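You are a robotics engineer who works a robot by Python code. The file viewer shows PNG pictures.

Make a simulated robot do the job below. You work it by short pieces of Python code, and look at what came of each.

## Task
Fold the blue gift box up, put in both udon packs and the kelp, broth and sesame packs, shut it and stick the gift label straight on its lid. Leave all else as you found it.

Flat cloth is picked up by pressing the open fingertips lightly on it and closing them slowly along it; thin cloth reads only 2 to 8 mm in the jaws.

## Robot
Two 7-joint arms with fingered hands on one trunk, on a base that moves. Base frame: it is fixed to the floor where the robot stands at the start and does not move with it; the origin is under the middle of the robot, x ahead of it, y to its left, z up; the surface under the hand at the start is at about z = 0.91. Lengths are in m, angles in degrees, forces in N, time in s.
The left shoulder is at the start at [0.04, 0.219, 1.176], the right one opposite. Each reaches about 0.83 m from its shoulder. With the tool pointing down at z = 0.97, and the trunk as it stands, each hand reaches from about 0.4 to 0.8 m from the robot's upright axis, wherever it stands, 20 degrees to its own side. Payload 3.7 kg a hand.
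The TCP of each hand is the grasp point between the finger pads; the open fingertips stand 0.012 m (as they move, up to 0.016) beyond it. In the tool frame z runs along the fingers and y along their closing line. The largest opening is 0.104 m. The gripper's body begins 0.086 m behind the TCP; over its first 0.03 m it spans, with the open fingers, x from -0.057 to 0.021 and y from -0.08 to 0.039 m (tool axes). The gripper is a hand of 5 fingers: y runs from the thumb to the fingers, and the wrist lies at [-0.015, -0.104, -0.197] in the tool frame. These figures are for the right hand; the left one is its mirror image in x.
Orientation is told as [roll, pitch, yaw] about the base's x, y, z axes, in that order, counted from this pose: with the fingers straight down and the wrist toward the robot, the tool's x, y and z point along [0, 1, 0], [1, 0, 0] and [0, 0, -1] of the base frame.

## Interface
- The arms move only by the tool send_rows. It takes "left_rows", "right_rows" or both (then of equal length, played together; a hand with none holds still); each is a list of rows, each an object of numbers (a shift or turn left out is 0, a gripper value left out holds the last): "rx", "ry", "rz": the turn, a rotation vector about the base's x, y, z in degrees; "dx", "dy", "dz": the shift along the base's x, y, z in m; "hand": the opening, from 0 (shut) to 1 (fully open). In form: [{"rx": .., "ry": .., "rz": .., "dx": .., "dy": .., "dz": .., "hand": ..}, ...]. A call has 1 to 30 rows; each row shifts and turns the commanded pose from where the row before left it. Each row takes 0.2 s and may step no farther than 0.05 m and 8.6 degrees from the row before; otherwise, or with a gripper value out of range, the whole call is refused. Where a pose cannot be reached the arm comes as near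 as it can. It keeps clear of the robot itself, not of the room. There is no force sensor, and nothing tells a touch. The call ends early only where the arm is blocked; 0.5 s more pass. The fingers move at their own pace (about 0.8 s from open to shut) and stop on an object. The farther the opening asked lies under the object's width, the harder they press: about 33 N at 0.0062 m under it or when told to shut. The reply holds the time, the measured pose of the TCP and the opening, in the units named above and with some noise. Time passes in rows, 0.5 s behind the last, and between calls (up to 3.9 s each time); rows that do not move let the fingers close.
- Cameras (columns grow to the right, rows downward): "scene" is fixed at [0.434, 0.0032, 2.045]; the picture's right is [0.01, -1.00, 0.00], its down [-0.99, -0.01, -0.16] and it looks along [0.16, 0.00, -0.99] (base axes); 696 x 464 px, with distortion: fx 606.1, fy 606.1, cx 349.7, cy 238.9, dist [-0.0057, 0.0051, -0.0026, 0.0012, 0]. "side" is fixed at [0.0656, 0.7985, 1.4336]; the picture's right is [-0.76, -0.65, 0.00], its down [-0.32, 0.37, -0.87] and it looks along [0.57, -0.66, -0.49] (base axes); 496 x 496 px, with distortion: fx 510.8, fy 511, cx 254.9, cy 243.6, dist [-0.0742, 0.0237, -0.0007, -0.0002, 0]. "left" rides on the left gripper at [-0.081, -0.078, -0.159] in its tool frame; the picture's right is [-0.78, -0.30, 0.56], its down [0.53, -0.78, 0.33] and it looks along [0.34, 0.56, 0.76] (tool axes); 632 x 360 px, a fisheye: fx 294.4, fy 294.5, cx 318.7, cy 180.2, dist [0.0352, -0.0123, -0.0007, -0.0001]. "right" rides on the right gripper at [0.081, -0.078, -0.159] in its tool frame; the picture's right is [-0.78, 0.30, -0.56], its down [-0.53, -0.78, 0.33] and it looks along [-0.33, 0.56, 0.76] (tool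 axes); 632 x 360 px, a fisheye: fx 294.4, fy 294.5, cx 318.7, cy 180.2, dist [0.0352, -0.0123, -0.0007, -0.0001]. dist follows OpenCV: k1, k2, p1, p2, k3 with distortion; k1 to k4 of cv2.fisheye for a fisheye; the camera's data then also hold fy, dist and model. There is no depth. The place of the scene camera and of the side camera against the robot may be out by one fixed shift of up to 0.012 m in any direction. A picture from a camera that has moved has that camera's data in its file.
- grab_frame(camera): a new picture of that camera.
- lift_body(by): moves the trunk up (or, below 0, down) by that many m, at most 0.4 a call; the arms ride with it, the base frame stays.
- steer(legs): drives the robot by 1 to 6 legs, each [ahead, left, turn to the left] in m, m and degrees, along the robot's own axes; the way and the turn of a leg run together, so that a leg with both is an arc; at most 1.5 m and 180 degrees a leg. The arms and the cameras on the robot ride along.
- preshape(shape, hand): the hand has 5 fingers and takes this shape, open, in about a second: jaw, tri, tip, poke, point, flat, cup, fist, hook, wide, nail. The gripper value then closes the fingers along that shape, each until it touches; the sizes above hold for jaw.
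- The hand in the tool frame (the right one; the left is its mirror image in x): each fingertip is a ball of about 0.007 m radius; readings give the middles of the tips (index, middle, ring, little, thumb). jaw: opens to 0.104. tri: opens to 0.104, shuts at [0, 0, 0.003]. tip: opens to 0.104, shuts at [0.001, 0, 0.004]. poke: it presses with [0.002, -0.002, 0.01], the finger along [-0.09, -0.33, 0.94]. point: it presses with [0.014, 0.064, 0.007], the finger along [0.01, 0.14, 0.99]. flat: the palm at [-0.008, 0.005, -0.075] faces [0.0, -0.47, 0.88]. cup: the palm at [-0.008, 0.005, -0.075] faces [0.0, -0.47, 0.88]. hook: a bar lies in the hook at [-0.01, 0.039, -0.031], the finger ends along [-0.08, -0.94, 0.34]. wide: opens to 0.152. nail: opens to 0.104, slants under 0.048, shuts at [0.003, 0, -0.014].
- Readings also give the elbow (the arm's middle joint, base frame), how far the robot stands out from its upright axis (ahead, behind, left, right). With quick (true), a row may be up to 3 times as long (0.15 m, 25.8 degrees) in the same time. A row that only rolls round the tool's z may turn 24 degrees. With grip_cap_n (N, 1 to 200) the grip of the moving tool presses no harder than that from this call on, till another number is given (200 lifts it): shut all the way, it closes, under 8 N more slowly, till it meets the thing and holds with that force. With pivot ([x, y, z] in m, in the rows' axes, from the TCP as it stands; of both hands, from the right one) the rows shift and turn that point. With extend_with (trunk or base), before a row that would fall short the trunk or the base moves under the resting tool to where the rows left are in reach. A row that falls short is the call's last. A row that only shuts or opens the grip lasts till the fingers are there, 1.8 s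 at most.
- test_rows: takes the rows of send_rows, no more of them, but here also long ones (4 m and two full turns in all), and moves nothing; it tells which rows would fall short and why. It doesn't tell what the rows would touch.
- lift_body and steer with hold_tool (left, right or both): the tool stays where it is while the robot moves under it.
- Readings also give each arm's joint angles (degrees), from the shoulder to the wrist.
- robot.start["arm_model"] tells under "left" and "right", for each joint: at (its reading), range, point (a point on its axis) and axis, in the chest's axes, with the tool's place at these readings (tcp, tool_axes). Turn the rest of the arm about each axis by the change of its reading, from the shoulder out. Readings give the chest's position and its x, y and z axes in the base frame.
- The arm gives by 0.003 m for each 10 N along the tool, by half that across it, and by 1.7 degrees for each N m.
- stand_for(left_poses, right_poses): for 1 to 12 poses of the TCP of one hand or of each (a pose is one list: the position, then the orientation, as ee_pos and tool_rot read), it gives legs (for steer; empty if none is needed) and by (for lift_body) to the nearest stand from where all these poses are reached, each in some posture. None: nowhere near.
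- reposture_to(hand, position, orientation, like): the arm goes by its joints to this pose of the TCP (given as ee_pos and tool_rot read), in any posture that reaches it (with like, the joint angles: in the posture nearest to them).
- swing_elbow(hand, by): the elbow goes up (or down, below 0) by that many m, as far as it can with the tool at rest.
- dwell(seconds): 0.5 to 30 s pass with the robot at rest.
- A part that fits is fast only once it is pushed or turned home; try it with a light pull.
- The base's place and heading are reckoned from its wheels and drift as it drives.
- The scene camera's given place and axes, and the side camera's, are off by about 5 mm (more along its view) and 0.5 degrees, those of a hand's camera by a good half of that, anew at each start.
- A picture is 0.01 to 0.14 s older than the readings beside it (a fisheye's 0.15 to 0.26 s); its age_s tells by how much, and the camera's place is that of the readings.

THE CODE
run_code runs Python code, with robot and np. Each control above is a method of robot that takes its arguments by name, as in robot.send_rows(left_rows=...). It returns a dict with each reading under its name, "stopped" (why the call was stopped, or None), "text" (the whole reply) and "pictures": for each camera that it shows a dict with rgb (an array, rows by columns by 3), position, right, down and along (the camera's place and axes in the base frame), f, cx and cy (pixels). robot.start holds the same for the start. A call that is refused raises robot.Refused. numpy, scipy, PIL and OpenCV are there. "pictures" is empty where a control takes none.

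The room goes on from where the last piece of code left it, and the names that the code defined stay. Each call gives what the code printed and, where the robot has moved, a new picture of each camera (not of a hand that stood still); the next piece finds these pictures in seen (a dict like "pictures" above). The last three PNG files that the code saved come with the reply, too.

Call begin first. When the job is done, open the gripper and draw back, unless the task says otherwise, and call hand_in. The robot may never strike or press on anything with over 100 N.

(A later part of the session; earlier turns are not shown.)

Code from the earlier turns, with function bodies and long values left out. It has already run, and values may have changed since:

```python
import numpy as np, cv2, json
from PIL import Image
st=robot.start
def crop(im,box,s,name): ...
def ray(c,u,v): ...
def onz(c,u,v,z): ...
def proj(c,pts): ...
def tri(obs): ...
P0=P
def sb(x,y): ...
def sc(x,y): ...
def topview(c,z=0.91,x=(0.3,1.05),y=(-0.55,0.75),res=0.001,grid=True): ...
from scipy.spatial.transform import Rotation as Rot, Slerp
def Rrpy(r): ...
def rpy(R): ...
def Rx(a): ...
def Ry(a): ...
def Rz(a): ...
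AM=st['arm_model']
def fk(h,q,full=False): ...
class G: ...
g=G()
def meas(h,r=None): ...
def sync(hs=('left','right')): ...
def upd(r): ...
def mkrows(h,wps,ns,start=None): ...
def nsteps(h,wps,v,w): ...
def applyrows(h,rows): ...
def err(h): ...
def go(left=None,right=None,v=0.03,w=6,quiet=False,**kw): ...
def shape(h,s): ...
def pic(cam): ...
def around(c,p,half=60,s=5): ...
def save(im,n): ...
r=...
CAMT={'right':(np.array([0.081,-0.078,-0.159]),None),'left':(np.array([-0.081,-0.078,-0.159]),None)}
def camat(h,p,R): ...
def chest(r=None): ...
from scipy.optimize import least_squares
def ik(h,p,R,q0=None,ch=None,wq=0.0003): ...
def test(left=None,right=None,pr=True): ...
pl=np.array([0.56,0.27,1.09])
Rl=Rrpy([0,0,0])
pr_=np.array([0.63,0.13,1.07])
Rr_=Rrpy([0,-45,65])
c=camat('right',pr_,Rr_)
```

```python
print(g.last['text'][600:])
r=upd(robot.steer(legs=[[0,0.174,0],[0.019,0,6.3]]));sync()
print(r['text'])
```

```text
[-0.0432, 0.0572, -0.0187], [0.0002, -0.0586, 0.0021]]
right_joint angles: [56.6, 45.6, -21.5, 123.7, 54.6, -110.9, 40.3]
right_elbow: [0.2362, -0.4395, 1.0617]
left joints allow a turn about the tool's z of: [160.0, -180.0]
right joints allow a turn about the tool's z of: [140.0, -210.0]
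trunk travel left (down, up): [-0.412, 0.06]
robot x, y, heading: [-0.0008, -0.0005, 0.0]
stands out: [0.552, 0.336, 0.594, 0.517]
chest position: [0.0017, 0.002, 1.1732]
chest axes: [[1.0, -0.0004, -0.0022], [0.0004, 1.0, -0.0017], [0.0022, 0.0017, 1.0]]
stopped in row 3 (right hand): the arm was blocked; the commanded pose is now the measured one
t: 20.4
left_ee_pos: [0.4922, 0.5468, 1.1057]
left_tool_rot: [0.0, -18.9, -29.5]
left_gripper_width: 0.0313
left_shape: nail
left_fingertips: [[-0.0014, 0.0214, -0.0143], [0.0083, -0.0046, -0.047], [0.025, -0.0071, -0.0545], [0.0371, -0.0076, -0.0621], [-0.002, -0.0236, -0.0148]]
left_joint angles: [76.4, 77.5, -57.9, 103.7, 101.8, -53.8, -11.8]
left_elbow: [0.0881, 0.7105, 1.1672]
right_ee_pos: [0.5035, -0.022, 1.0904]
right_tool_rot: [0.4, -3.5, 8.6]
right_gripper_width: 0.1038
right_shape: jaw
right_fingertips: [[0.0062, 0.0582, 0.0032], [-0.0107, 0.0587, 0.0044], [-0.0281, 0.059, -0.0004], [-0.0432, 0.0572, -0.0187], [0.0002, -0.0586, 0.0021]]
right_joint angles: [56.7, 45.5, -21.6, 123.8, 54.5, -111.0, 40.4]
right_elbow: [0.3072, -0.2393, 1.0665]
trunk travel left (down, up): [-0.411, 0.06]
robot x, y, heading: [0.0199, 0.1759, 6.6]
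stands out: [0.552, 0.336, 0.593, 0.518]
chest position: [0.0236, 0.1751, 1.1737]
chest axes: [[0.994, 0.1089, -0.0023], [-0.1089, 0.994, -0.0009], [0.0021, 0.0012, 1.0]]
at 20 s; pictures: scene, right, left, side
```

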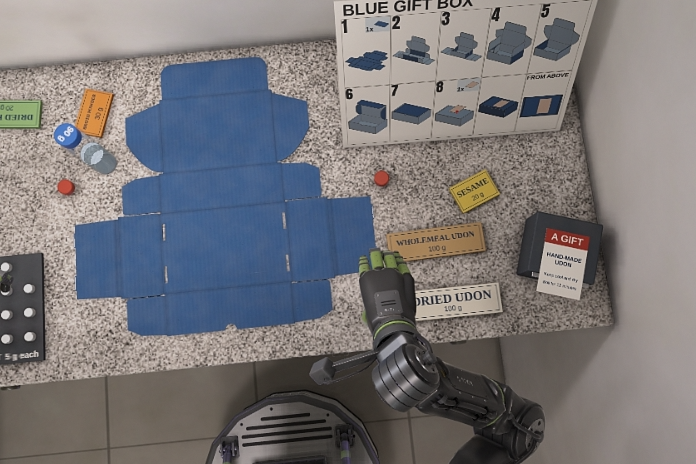

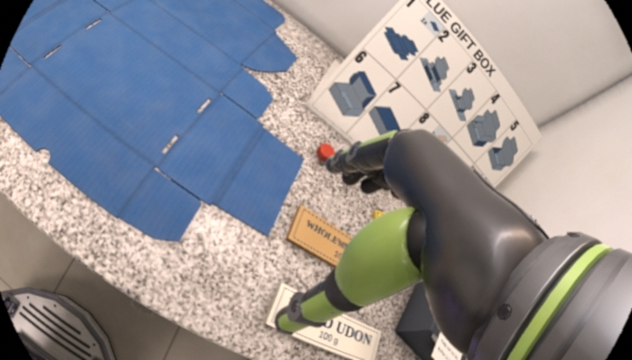

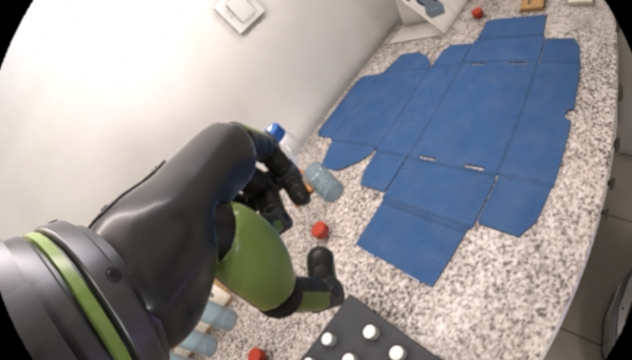

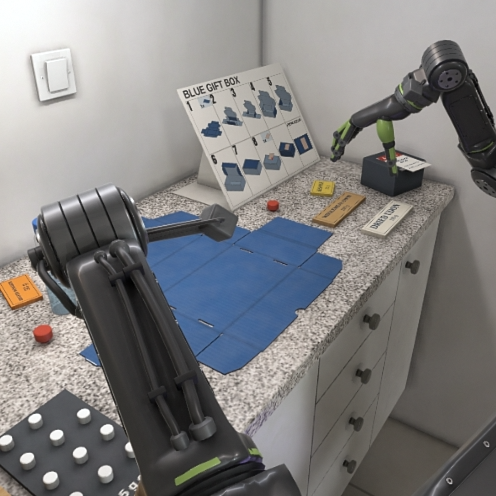

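```python
TH=6.3; TO=np.array([0.605,0.243,0.91]); RT=Rz(TH)
def Wp(p): return TO+RT@np.array(p,float)
def Tp(p): return (np.array(p,float)-TO)@RT
def Wr(r): return RT@Rrpy(r)
def T(p,r=None,o=None): return (None if p is None else Wp(p),None if r is None else (Wr(r) if np.ndim(r)==1 else RT@r),o)
def tm(h):
    p,R=meas(h);return Tp(p),rpy(RT.T@R)
def tips(h,r=None):
    r=r or g.last;p,R=meas(h,r);return Tp(np.array(r[h+'_fingertips'])@R.T+p)
def elb(): return {h:Tp(g.last[h+'_elbow']) for h in('left','right')}
print('wall y in T',Tp([0.236,-0.515,1.06]))
L=T([-0.05,0.03,0.20],[0,0,0],0.4);Rr=T([0.02,-0.12,0.19],[0,-35,60])
c=camat('right',Rr[0],Rr[1]);print(Tp(c['position']),proj(c,L[0]))
test(left=L,right=Rr)
q,e,pts=ik('right',Rr[0],Rr[1]);print(q,e,Tp(pts))
```

```text
wall y in T [-0.45   -0.7129  0.15  ]
[-0.1273 -0.2139  0.2755] [[190.832   78.2155]]
every row is in reach
left fingertips at the last pose, as now bent (base frame): [[0.574, 0.266, 1.125], [0.547, 0.273, 1.158], [0.542, 0.29, 1.166], [0.539, 0.301, 1.173], [0.529, 0.261, 1.126]]
right fingertips at the last pose, as now bent (base frame): [[0.65, 0.172, 1.133], [0.666, 0.167, 1.132], [0.681, 0.158, 1.136], [0.69, 0.14, 1.15], [0.617, 0.082, 1.066]]
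[ 56.5829  26.7707 -20.1973  81.5284  84.9697 -68.7483 -34.6485] 1.2643207052705155e-05 [[-0.5478 -0.154   0.2644]
 [-0.5479 -0.2225  0.2645]
 [-0.477  -0.2654  0.2178]
 [-0.2987 -0.3596  0.1226]
 [-0.2156 -0.3471  0.1687]
 [-0.0664 -0.2996  0.2916]
 [-0.0403 -0.2542  0.2746]]
at 20 s; pictures: scene, side
```

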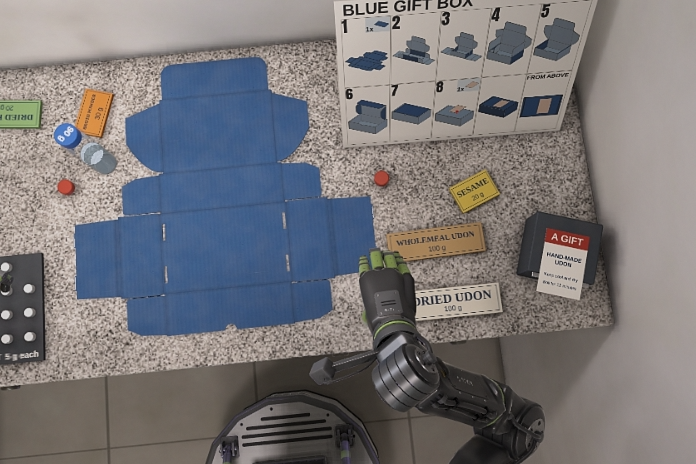

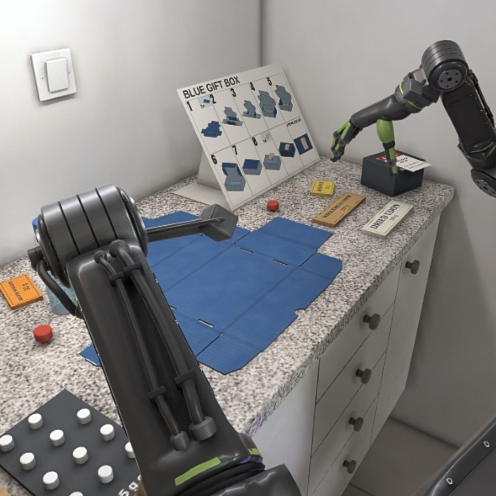

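```python
L=T([-0.06,0.02,0.20],[0,0,0],0.4);Rr=T([0.04,-0.07,0.19],[0,-35,60],0.3)
go(left=L,right=Rr)
print(elb())
ims=[]
for o in (0.45,0.15):
    go(left=(None,None,o));upd(robot.dwell(seconds=0.5));c=pic('right')
    ims.append(around(c,meas('left')[0]+[0,0,0.04],70,5)[0])
save(np.hstack(ims),'a.png')
```

```text
left pos [0.5415 0.2549 1.1111] rot [0.3, 0.1, 6.2] err mm [-1.7 -1.4  1.1] [ 0.3  0.1 -0.1] w 0.0418
right pos [0.6517 0.1776 1.1018] rot [0.4, -35.0, 66.2] err mm [-0.7 -0.2  1.8] [0.1 0.3 0.1] w 0.0316
{'left': array([-0.2445,  0.2994,  0.3017]), 'right': array([-0.2784, -0.3319,  0.1334])}
left pos [0.5417 0.2547 1.1111] rot [0.3, 0.1, 6.2] err mm [-1.5 -1.6  1.1] [ 0.3  0.1 -0.1] w 0.0462
left pos [0.5417 0.2547 1.1111] rot [0.3, 0.1, 6.2] err mm [-1.5 -1.6  1.1] [ 0.3  0.1 -0.1] w 0.0148
at 28 s; pictures: scene, right, left, side, a.png
```

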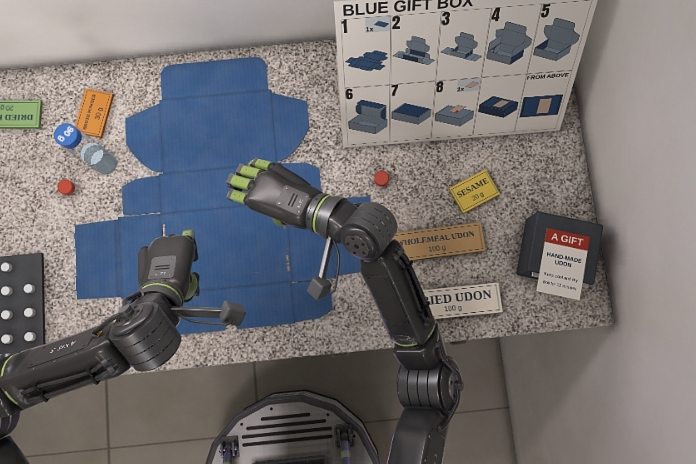

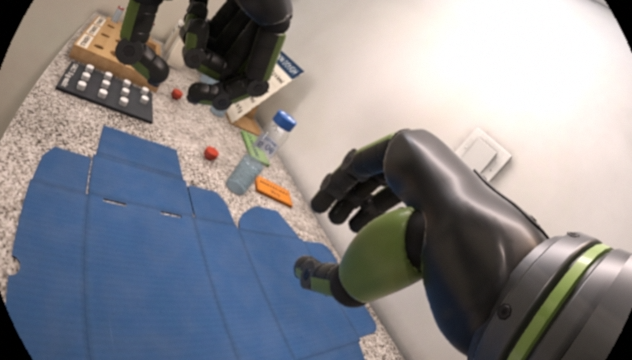

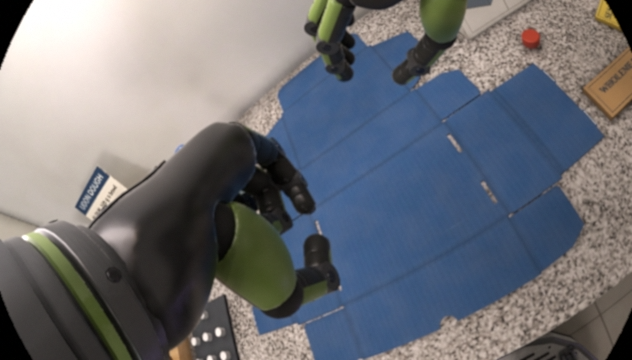

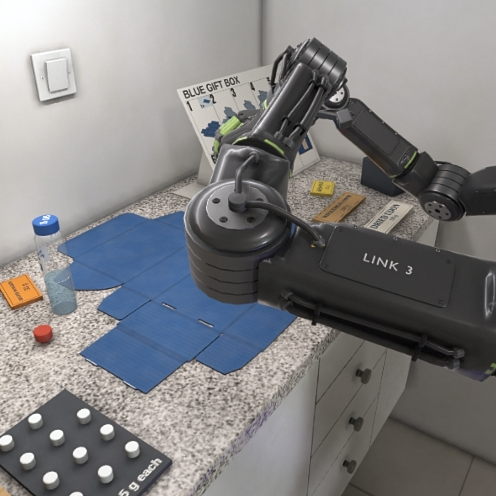

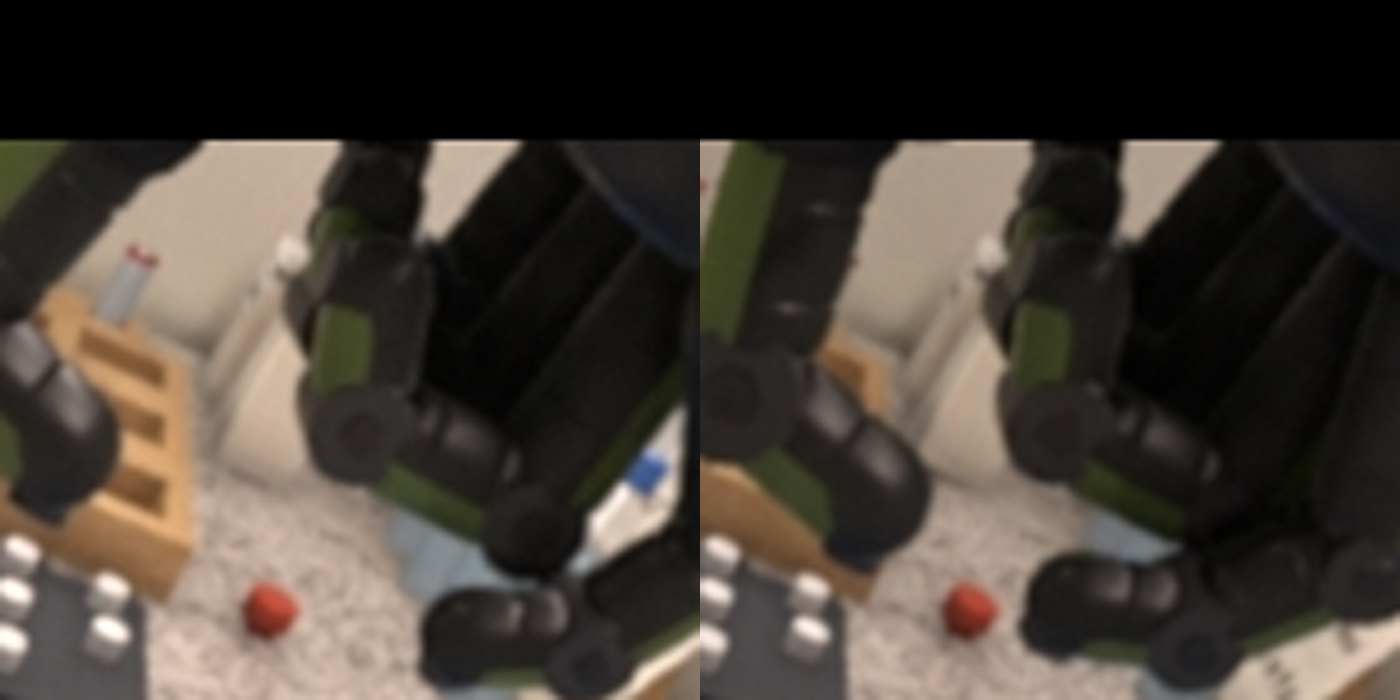

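```python
def virt(c,target,up=(0,0,1),size=0.12,px=600):
    o=np.array(c['position']);d=np.array(target)-o;D=np.linalg.norm(d);d/=D
    rt=np.cross(d,up);rt/=np.linalg.norm(rt);dn=np.cross(d,rt)
    s=(np.arange(px)-px/2+.5)/px*size
    X,Y=np.meshgrid(s,s);pts=np.array(target)+X[...,None]*rt+Y[...,None]*dn
    uv=proj(c,pts.reshape(-1,3)).reshape(px,px,2).astype(np.float32)
    im=cv2.remap(np.ascontiguousarray(c['rgb']),uv[...,0],uv[...,1],cv2.INTER_CUBIC)
    def pf(P):
        q=np.atleast_2d(P)-o;k=D/(q@d);return np.c_[(q@rt)*k,(q@dn)*k]/size*px+px/2-.5
    def inv(u,v):
        P=np.array(target)+((u+.5)/px-.5)*size*rt+((v+.5)/px-.5)*size*dn;return tuple(proj(c,P)[0])
    return im,pf,inv
def gam(im,k=0.6): return (255*(im/255.)**k).astype(np.uint8)
c=seen['right'];o,d=ray(c,170,215);p=o+0.16*d
print(Tp(p),d@RT)
x=d;y=RT@[1,0,0];y=y-x*(x@y);y/=np.linalg.norm(y);R=np.array([x,y,np.cross(x,y)]).T
print(rpy(RT.T@R)); 
Rl=R;pl=p+R@[0,0,0.015]
test(left=(pl,Rl,None))
print(Tp(pl+Rl@CAMT['left'][0]),Tp(c['position']),tips('right'))
```

```text
[-0.0501 -0.0573  0.1727] [ 0.3587  0.6753 -0.6444]
[-41.6923 -14.3355 -15.5346]
every row is in reach
left fingertips at the last pose, as now bent (base frame): [[0.574, 0.174, 1.089], [0.557, 0.208, 1.1], [0.558, 0.225, 1.095], [0.559, 0.238, 1.092], [0.545, 0.179, 1.082]]
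[-0.1524  0.0085  0.3109] [-0.1075 -0.1654  0.2758] [[ 0.0444 -0.0508  0.202 ]
 [ 0.0592 -0.0581  0.2018]
 [ 0.0724 -0.0674  0.2052]
 [ 0.0826 -0.0781  0.2164]
 [ 0.0299 -0.0854  0.1758]]
at 28 s; pictures: scene, side
```

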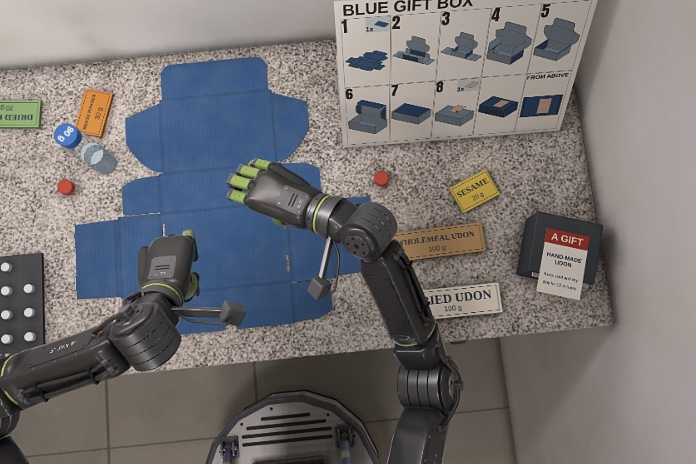

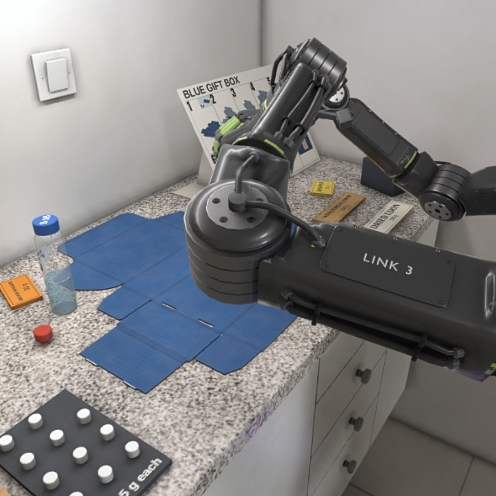

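```python
c=pic('right');o,d=ray(c,140,195);p=o+0.16*d
x=d;y=RT@[1,0,0];y=y-x*(x@y);y/=np.linalg.norm(y);R=np.array([x,y,np.cross(x,y)]).T
go(left=(p+R@[0,0,0.015],R,0.45),v=0.02)
def handview(h='left',cam='right',size=0.16,px=700,ctr=(0,0,-0.04)):
    c=pic(cam);p,R=meas(h)
    im,pf,_=virt(c,p+R@np.array(ctr),up=-R[:,2],size=size,px=px);im=gam(im)
    for yy in np.arange(-0.08,0.081,0.01):
        for zz in np.arange(-0.12,0.021,0.01):
            u,v=pf(p+R@[0,yy,zz])[0];cv2.circle(im,(int(u),int(v)),3 if abs(yy)+abs(zz)<1e-6 else 1,(255,255,0),-1)
    for t in g.last[h+'_fingertips']:
        u,v=pf(p+R@t)[0];cv2.circle(im,(int(u),int(v)),3,(255,0,0),-1)
    return im
ims=[]
for o in (0.45,0.15):
    go(left=(None,None,o));upd(robot.dwell(seconds=0.5));ims.append(handview(size=0.12,ctr=(0,0,-0.03)));print(g.last['left_fingertips'])
save(np.hstack(ims),'a.png')
```

```text
left pos [0.5444 0.1767 1.0732] rot [-40.2, -9.8, -4.6] err mm [-0.6 -0.6  0.5] [-0.  -0.2  0.3] w 0.0487
left pos [0.5427 0.1771 1.074 ] rot [-40.1, -9.8, -4.5] err mm [-2.3 -0.2  1.3] [ 0.1 -0.2  0.4] w 0.0487
[[-0.0008, 0.0316, -0.0136], [0.0084, -0.0038, -0.0472], [0.025, -0.0071, -0.0545], [0.0361, -0.0085, -0.0611], [-0.0008, -0.0306, -0.0144]]
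left pos [0.543  0.177  1.0739] rot [-40.1, -9.8, -4.5] err mm [-2.  -0.3  1.2] [ 0.1 -0.2  0.4] w 0.0149
[[-0.0028, 0.0145, -0.0142], [0.0084, -0.0038, -0.0472], [0.0252, -0.0073, -0.0544], [0.0358, -0.0088, -0.0622], [-0.0016, -0.0149, -0.0146]]
at 33 s; pictures: scene, left, side, a.png
```

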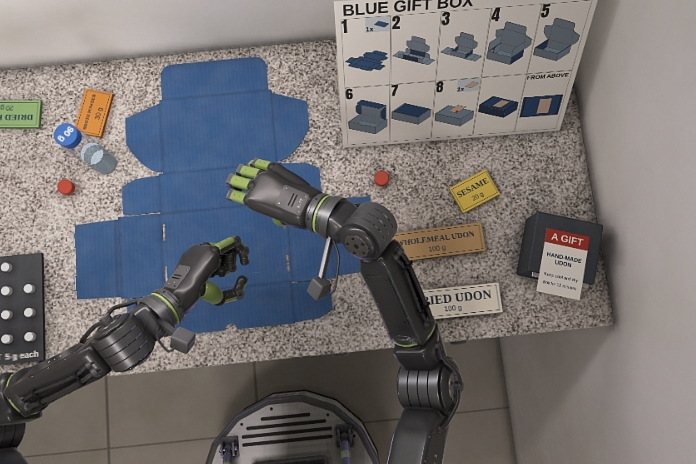

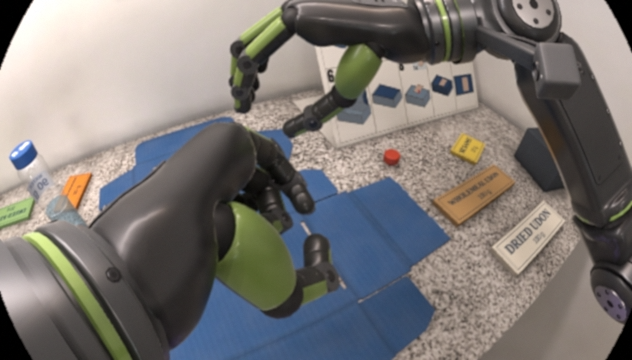

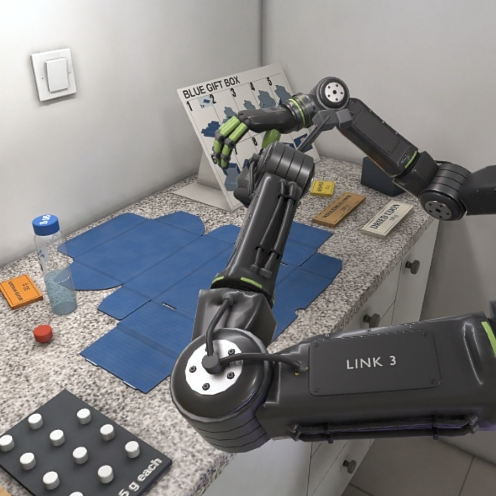

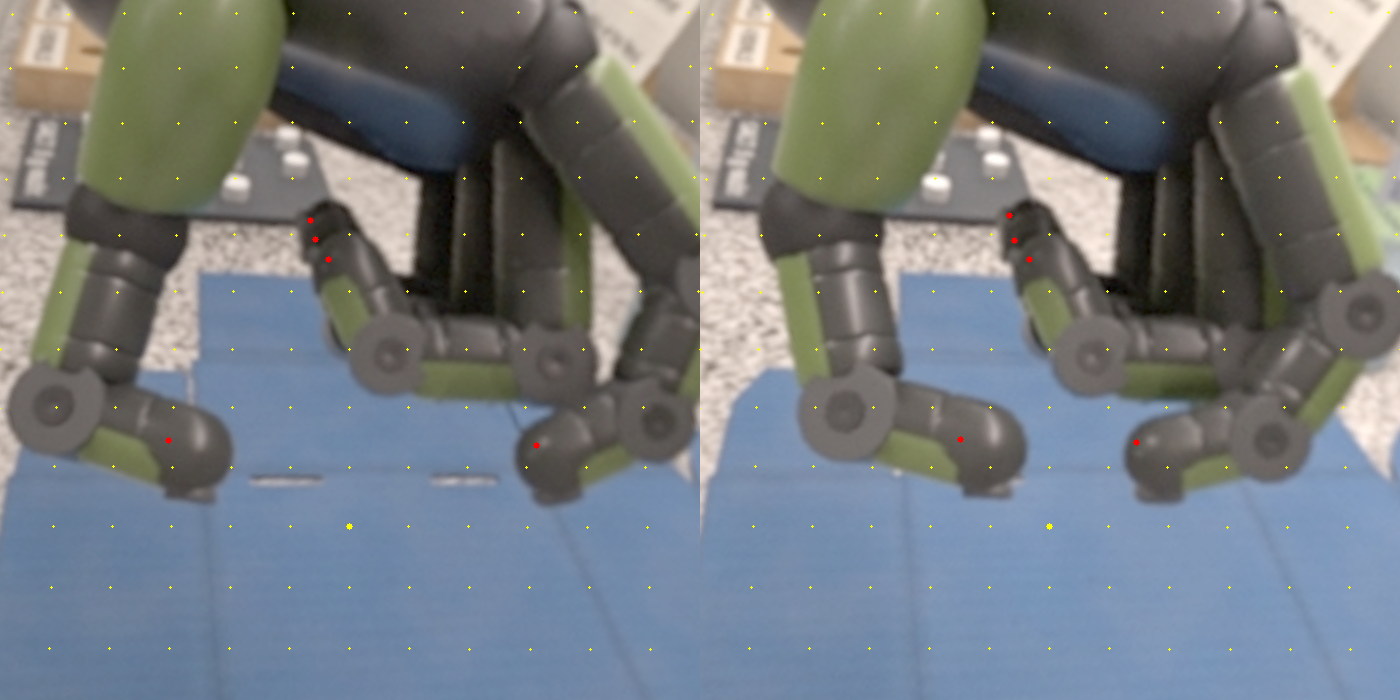

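```python
def mir(p,r): return [p[0],-p[1],p[2]],[-r[0],r[1],-r[2]]
go(left=T([-0.10,0.18,0.18],[0,-10,-10],0.45),right=T([-0.05,-0.18,0.19],[0,-25,30],0.45))
shape('right','nail');go(right=(None,None,0.45),quiet=True)
cal=[]
poses=[([-0.10,0.18,0.16],[0,-10,0]),([-0.04,0.18,0.08],[0,-5,-45]),([-0.02,0.14,0.13],[-15,-25,-20]),([-0.10,0.2,0.06],[0,-10,-15]),([0.02,0.12,0.07],[10,-15,-35]),([-0.08,0.2,0.2],[10,-5,-30])]
for p,r_ in poses:
    L=T(p,r_);Rr=T(*mir(p,r_))
    t=test(left=L,right=Rr,pr=False)
    if 'every row' not in t: print(t);continue
    go(left=L,right=Rr,quiet=True);upd(robot.dwell(seconds=0.6))
    for h in('left','right'):
        cal.append((h,pic(h),meas(h),g.last[h+'_fingertips']))
    print(elb(),err('left')[0],err('right')[0])
save(np.vstack([np.hstack([cal[i][1]['rgb'],cal[i+1][1]['rgb']]) for i in range(0,len(cal),4)]),'a.png')
```

```text
left pos [0.4841 0.4099 1.0898] rot [0.1, -10.0, -3.6] err mm [-1.8 -1.  -0.2] [ 0.1 -0.   0.1] w 0.0466
right pos [0.5714 0.0567 1.1022] rot [0.3, -25.2, 36.5] err mm [-3.7 -1.9  2.2] [0.3 0.  0.3] w 0.0467
{'left': array([-0.3398,  0.4551,  0.2546]), 'right': array([-0.3163, -0.4081,  0.1469])} [-2.3517 -1.7395  1.4   ] [-2.1561 -0.4136  1.3   ]
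{'left': array([-0.3431,  0.4537,  0.2184]), 'right': array([-0.3339, -0.4173,  0.1301])} [-0.7894 -2.8236  1.8   ] [-1.8937 -0.0977  2.4   ]
{'left': array([-0.365 ,  0.4649,  0.2004]), 'right': array([-0.3614, -0.4071,  0.0883])} [-0.058  -1.9598  0.5   ] [-1.2836  0.5492  1.2   ]
{'left': array([-0.3983,  0.485 ,  0.2027]), 'right': array([-0.3995, -0.4449,  0.0957])} [-0.857  -1.4188  1.6   ] [-1.7508 -2.2344  1.8   ]
{'left': array([-0.3099,  0.4077,  0.1975]), 'right': array([-0.3132, -0.3666,  0.1093])} [-1.7111 -2.47    0.9   ] [-2.1473 -0.5194  1.8   ]
{'left': array([-0.3501,  0.4629,  0.2736]), 'right': array([-0.3139, -0.4207,  0.1813])} [-0.6363 -3.2134  1.3   ] [-2.83   -0.4291  2.1   ]
at 55 s; pictures: scene, right, left, side, a.png
```

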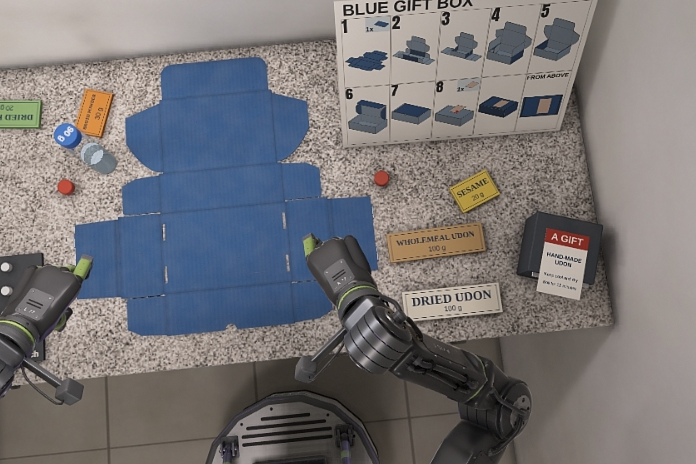

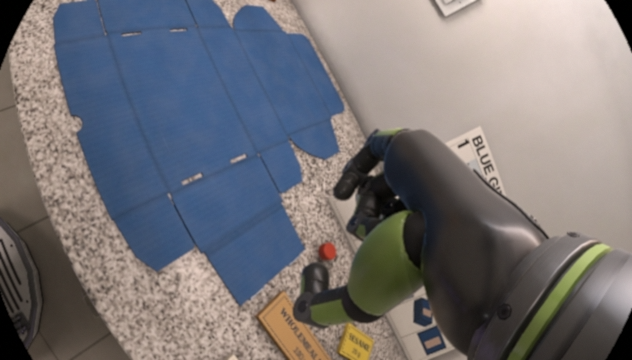

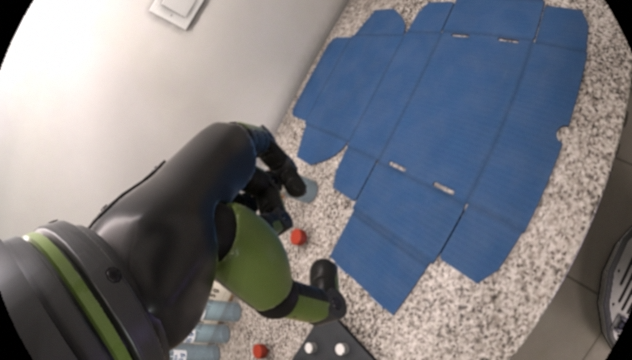

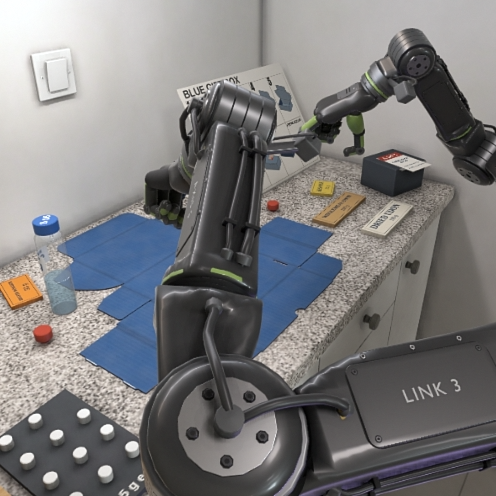

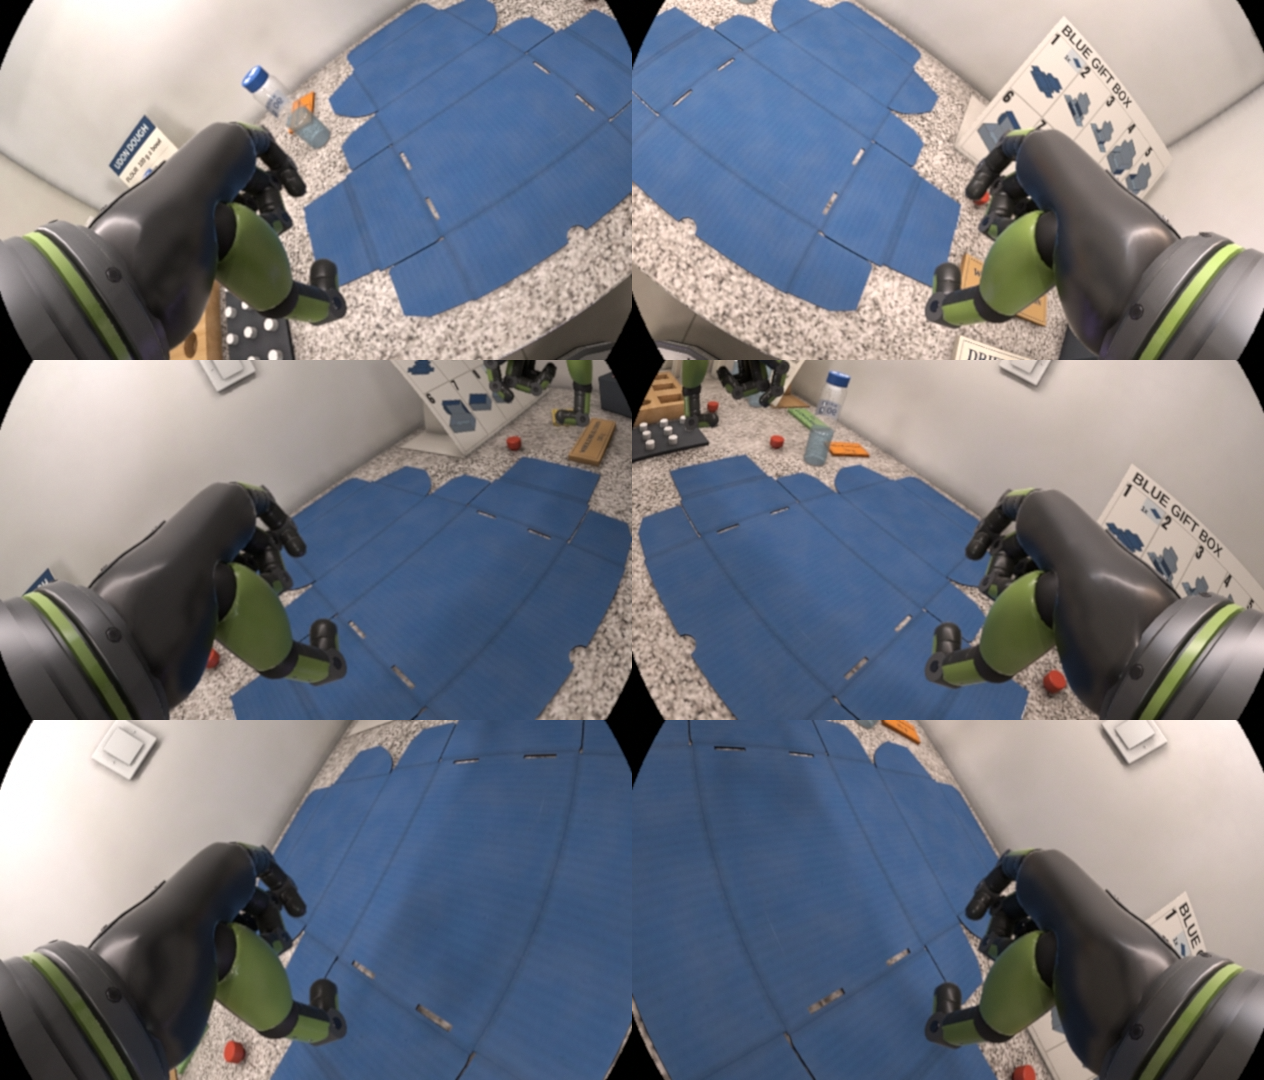

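```python
def tgrid(x,y,res,z):
    xs=np.arange(x[1],x[0],-res);ys=np.arange(y[1],y[0],-res)
    X,Y=np.meshgrid(xs,ys,indexing='ij')
    return np.c_[X.ravel(),Y.ravel(),np.full(X.size,z)]@RT.T+TO,X.shape
def ttop(c,z=0.0,x=(-0.25,0.42),y=(-0.4,0.4),res=0.001,grid=0):
    pts,sh=tgrid(x,y,res,z)
    uv=proj(c,pts).reshape(*sh,2).astype(np.float32)
    im=cv2.remap(np.ascontiguousarray(c['rgb']),uv[...,0],uv[...,1],cv2.INTER_CUBIC)
    if grid:
        for gx in np.arange(np.ceil(x[0]/grid)*grid,x[1],grid):
            r=int(round((x[1]-gx)/res));cv2.putText(im,'%.2f'%gx,(2,r+4),0,0.4,(255,255,0),1)
            for gy in np.arange(np.ceil(y[0]/grid)*grid,y[1],grid):
                cv2.circle(im,(int(round((y[1]-gy)/res)),r),1,(255,0,0),-1)
        for gy in np.arange(np.ceil(y[0]/grid)*grid,y[1],grid):
            cv2.putText(im,'%.2f'%gy,(int(round((y[1]-gy)/res))-14,12),0,0.4,(255,255,0),1)
    return im
def corr(c,x):
    c=dict(c);A=np.array([c['right'],c['down'],c['along']]).T
    U,_,Vt=np.linalg.svd(A);A=U@Vt
    c['position']=np.array(c['position'])+A@x[:3];A=A@Rot.from_rotvec(x[3:6]).as_matrix()
    c['right'],c['down'],c['along']=A.T;return c
X={k:np.zeros(6) for k in('scene','side','left','right')};zt=0.0
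views=[('scene',P0['scene'])]+[(h,c) for h,c,_,_ in cal]+[('side',P0['side'])]
def gray(im): return cv2.GaussianBlur(im[...,0].astype(np.float32),(0,0),1.2)
for rnd in range(2):
    ref=ttop(corr(P0['scene'],X['scene']),zt);rg=gray(ref)
    feats=[]
    for r_ in range(30,640,24):
        for c_ in range(30,770,24):
            x,y=0.42-r_*0.001,0.4-c_*0.001
            if x<-0.19 or x>0.36 or abs(y)>0.31 or (y>0.2 and x>0.09) or (y<-0.2 and x>0.12) or(-0.09<y<0.07 and x<-0.13): continue
            pa=rg[r_-14:r_+15,c_-14:c_+15];gx=cv2.Sobel(pa,-1,1,0);gy=cv2.Sobel(pa,-1,0,1)
            ev=np.linalg.eigvalsh([[np.mean(gx*gx),np.mean(gx*gy)],[np.mean(gx*gy),np.mean(gy*gy)]])
            if ev[0]>200: feats.append((r_,c_))
    obs=[]
    for vi,(k,c) in enumerate(views[1:],1):
        cc=corr(c,X[k]);tg=gray(ttop(cc,zt));n=0
        for fi,(r_,c_) in enumerate(feats):
            m=cv2.matchTemplate(tg[r_-28:r_+29,c_-28:c_+29],rg[r_-14:r_+15,c_-14:c_+15],cv2.TM_CCOEFF_NORMED)
            _,mx,_,(a,b)=cv2.minMaxLoc(m)
            if mx<0.78 or a in(0,28) or b in(0,28):continue
            da=(m[b,a+1]-m[b,a-1])/(2*(2*mx-m[b,a+1]-m[b,a-1]));db=(m[b+1,a]-m[b-1,a])/(2*(2*mx-m[b+1,a]-m[b-1,a]))
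            Pw=Wp([0.42-(r_+b+db-14)*0.001,0.4-(c_+a+da-14)*0.001,zt])
            obs.append((vi,fi,*proj(cc,Pw)[0]));n+=1
    obs=np.array(obs);sc0=corr(P0['scene'],X['scene'])
    fuv=proj(sc0,[Wp([0.42-r_*0.001,0.4-c_*0.001,zt]) for r_,c_ in feats])
    def rays(c,uv):
        K=np.array([[c['f'],0,c['cx']],[0,c['fy'],c['cy']],[0,0,1.]]);p=np.array(uv,float)[:,None,:]
        n=(cv2.fisheye.undistortPoints if c['model']=='fisheye' else cv2.undistortPoints)(p,K,np.array(c['dist'],float))[:,0]
        return np.c_[n,np.ones(len(n))]
    fn=rays(P0['scene'],fuv)
    def res(v):
        Xs=dict(zip(X,v[:24].reshape(4,6)));z=0.91+v[24]
        s=corr(P0['scene'],Xs['scene']);d=fn@np.array([s['right'],s['down'],s['along']]);Pw=s['position']+d*((z-s['position'][2])/d[:,2])[:,None]
        out=[]
        for vi in np.unique(obs[:,0]).astype(int):
            o=obs[obs[:,0]==vi];k,c=views[vi]
            out.append((proj(corr(c,Xs[k]),Pw[o[:,1].astype(int)])-o[:,2:]).ravel())
        pr=np.r_[np.tile([.01]*3+[.01]*3,2),np.tile([.003]*3+[.006]*3,2)]
        return np.r_[np.concatenate(out),v[:24]/pr]
    sol=least_squares(res,np.r_[np.concatenate(list(X.values())),zt],loss='soft_l1',f_scale=0.7,x_scale=0.003)
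    X=dict(zip(X,sol.x[:24].reshape(4,6)));zt=sol.x[24]
    print(len(obs),np.bincount(obs[:,0].astype(int)),'median px',np.median(abs(sol.fun)),'zt',zt)
    for k in X: print(k,X[k][:3]*1000,np.degrees(X[k][3:]))
save(ttop(corr(P0['scene'],X['scene']),zt+0.002,res=0.0006,grid=0.05),'a.png')
```

```text
689 [  0  56  85  39  38  36  58  25  36  15  21  64  85 131] median px 0.32120376987938926 zt -0.0001714389130387409
scene [-6.2647 -7.9887  8.0052] [-0.2379 -0.1941  0.3124]
side [-7.6752  3.7036 -5.2689] [-0.0387  0.4385  0.0624]
left [0.3348 2.4934 3.317 ] [-0.115   0.4486  0.1635]
right [-2.7277 -2.8865 -0.8198] [-0.5274 -0.1563 -0.1224]
898 [  0  82  86  55  59  65  63  44  49  34  28  99 108 126] median px 0.33005656798019345 zt -0.00022246195400467387
scene [-5.4585  4.2274  6.3424] [ 0.3678 -0.2279  0.3618]
side [-5.7411  1.5442 -8.0047] [-0.1503  0.3111  0.0654]
left [-0.0531  2.3163  3.4734] [-0.147   0.5569  0.1948]
right [-3.0029 -2.8246 -1.5365] [-0.5308 -0.0897 -0.1096]
at 55 s; pictures: a.png
```

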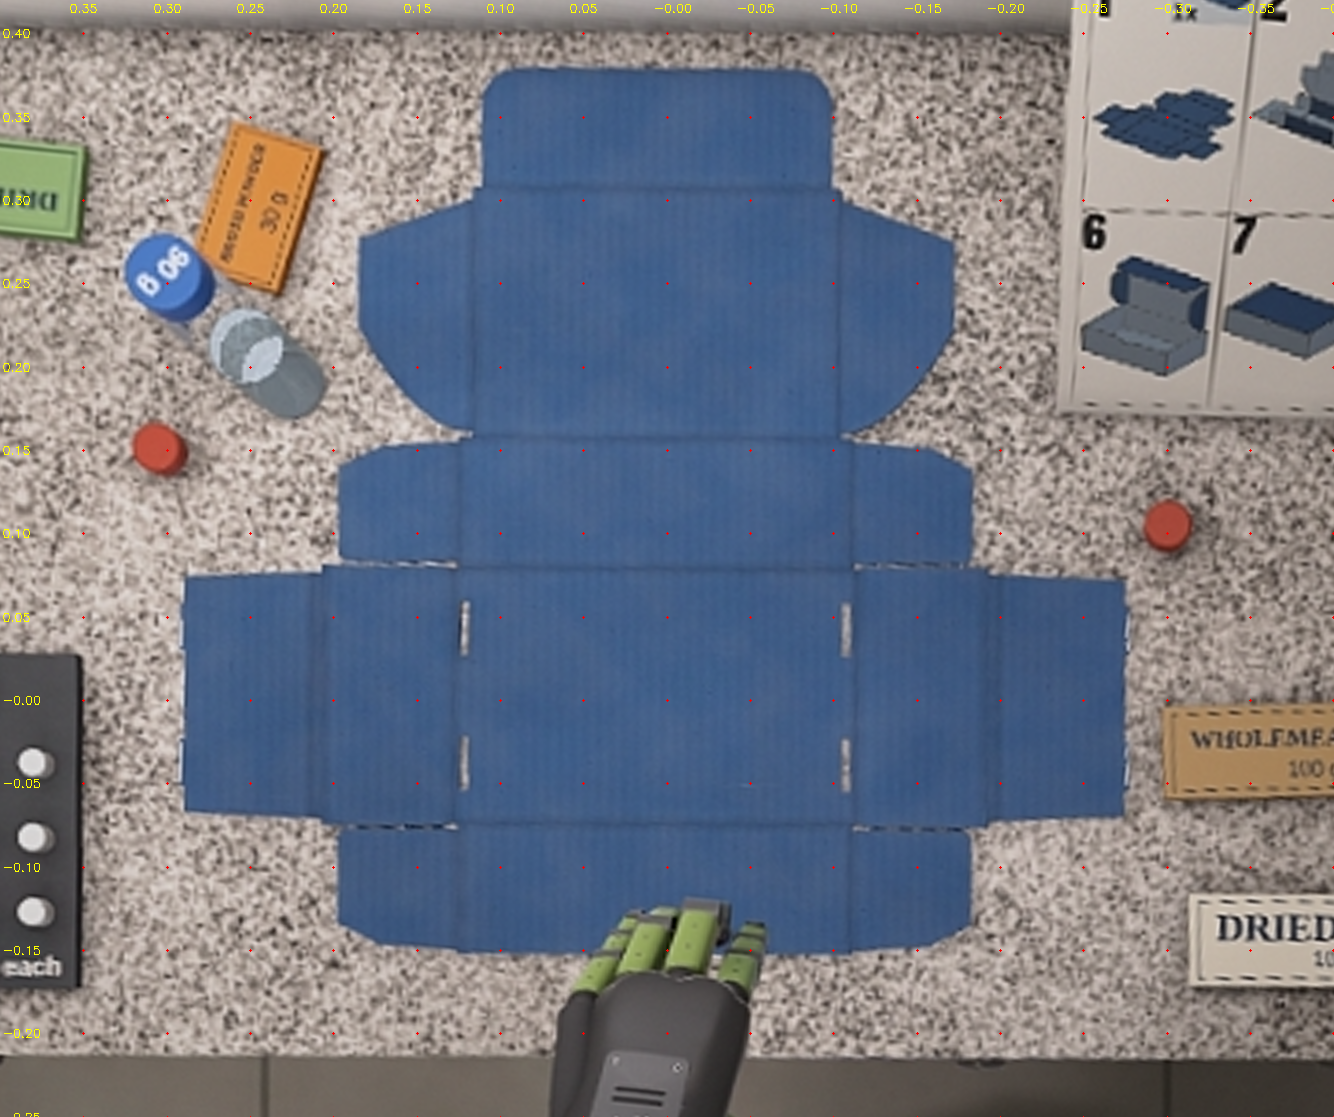

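```python
def pic(cam): return corr(robot.grab_frame(camera=cam)['pictures'][cam],X[cam])
def sn(cam): return corr(seen[cam],X[cam])
shape('right','fist')
go(left=T([-0.08,0.10,0.18],[-20,-10,-10]),right=T([0.06,-0.10,0.21],[0,-35,60]),quiet=True)
c=pic('right');o,d=ray(c,150,200);p=o+0.22*d
x=d;y=RT@[1,0,0];y=y-x*(x@y);y/=np.linalg.norm(y);R=np.array([x,y,np.cross(x,y)]).T
go(left=(p+R@[0,-0.01,0.03],R,None),v=0.02)
print(tm('left'))
ims=[];SH={}
for s,os_ in(('jaw',(1,0.4,0)),('tip',(0,)),('poke',(1,)),('point',(1,)),('flat',(1,)),('hook',(1,)),('wide',(1,)),('fist',(1,)),('tri',(0.3,)),('cup',(1,))):
    shape('left',s)
    for o in os_:
        go(left=(None,None,o),quiet=True);upd(robot.dwell(seconds=0.5))
        im=handview(size=0.22,px=500,ctr=(0,0.02,-0.055));cv2.putText(im,f'{s} {o}',(5,490),0,0.8,(255,255,0),2);ims.append(im)
        print(s,o,g.last['left_gripper_width'],g.last['left_fingertips']);SH[(s,o)]=g.last['left_fingertips']
save(np.vstack([np.hstack(ims[:3]),np.hstack(ims[3:6])]),'a.png');save(np.vstack([np.hstack(ims[6:9]),np.hstack(ims[9:12])]),'b.png')
```

```text
left pos [0.5731 0.1824 1.042 ] rot [-40.7, -11.4, -6.3] err mm [-0.9 -1.6  0.4] [ 0.2 -0.1  0.2] w 0.0466
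(array([-0.0384, -0.0567,  0.132 ]), array([-40.7, -11.4, -12.6]))
jaw 1 0.1018 [[-0.0061, 0.0582, 0.0029], [0.0101, 0.0591, 0.0038], [0.0271, 0.0592, 0.0009], [0.0428, 0.0572, -0.0188], [-0.0002, -0.0606, 0.0028]]
jaw 0.4 0.0418 [[-0.0064, 0.0284, 0.0037], [0.0106, 0.0275, 0.0037], [0.0274, 0.0278, 0.001], [0.0432, 0.0305, -0.0124], [0.0005, -0.0285, 0.0031]]
jaw 0 0.0001 [[-0.0069, 0.0015, 0.0026], [0.0082, 0.0015, 0.0028], [0.0281, 0.0037, 0.0], [0.0426, 0.006, -0.0119], [0.0, 0.0027, -0.0001]]
tip 0 0.0 [[-0.002, 0.0014, 0.003], [0.0091, -0.0041, -0.051], [0.0251, -0.0071, -0.0588], [0.0364, -0.0081, -0.0648], [0.0031, -0.0065, 0.0032]]
poke 1 0.0 [[-0.0021, 0.0013, 0.003], [0.0091, -0.0039, -0.047], [0.0257, -0.007, -0.0554], [0.0367, -0.0085, -0.061], [-0.0068, -0.0022, -0.0409]]
point 1 0.0 [[-0.0138, 0.0626, 0.0001], [0.0096, -0.0069, -0.0571], [0.0247, -0.0103, -0.0631], [0.0375, -0.0084, -0.0675], [-0.018, 0.0305, -0.0271]]
flat 1 0.0962 [[-0.0119, 0.0951, -0.0253], [0.0115, 0.1059, -0.0193], [0.0314, 0.0945, -0.0201], [0.0553, 0.0758, -0.0368], [-0.0412, 0.0559, -0.0467]]
hook 1 0.0399 [[-0.0084, 0.033, -0.0176], [0.0105, 0.037, -0.0112], [0.0278, 0.031, -0.0148], [0.047, 0.0221, -0.0303], [-0.0485, 0.0477, -0.042]]
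wide 1 0.1518 [[-0.007, 0.0824, -0.0148], [0.0107, 0.0835, -0.0128], [0.027, 0.0834, -0.0171], [0.0448, 0.0764, -0.0359], [0.0004, -0.0839, -0.0157]]
fist 1 0.0 [[-0.0055, -0.0057, -0.0578], [0.0078, -0.0061, -0.0577], [0.0254, -0.0101, -0.0628], [0.0372, -0.0098, -0.0675], [-0.0193, 0.0179, -0.0198]]
tri 0.3 0.0294 [[-0.0089, 0.0231, 0.004], [0.0087, 0.0233, 0.0046], [0.0236, -0.0069, -0.0558], [0.0366, -0.008, -0.0617], [-0.0005, -0.0229, 0.0025]]
cup 1 0.0593 [[-0.0195, 0.0988, -0.028], [0.0086, 0.111, -0.0241], [0.0378, 0.1012, -0.0283], [0.0636, 0.0771, -0.0391], [-0.0539, 0.0405, -0.0351]]
at 94 s; pictures: scene, right, left, side, a.png, b.png
```

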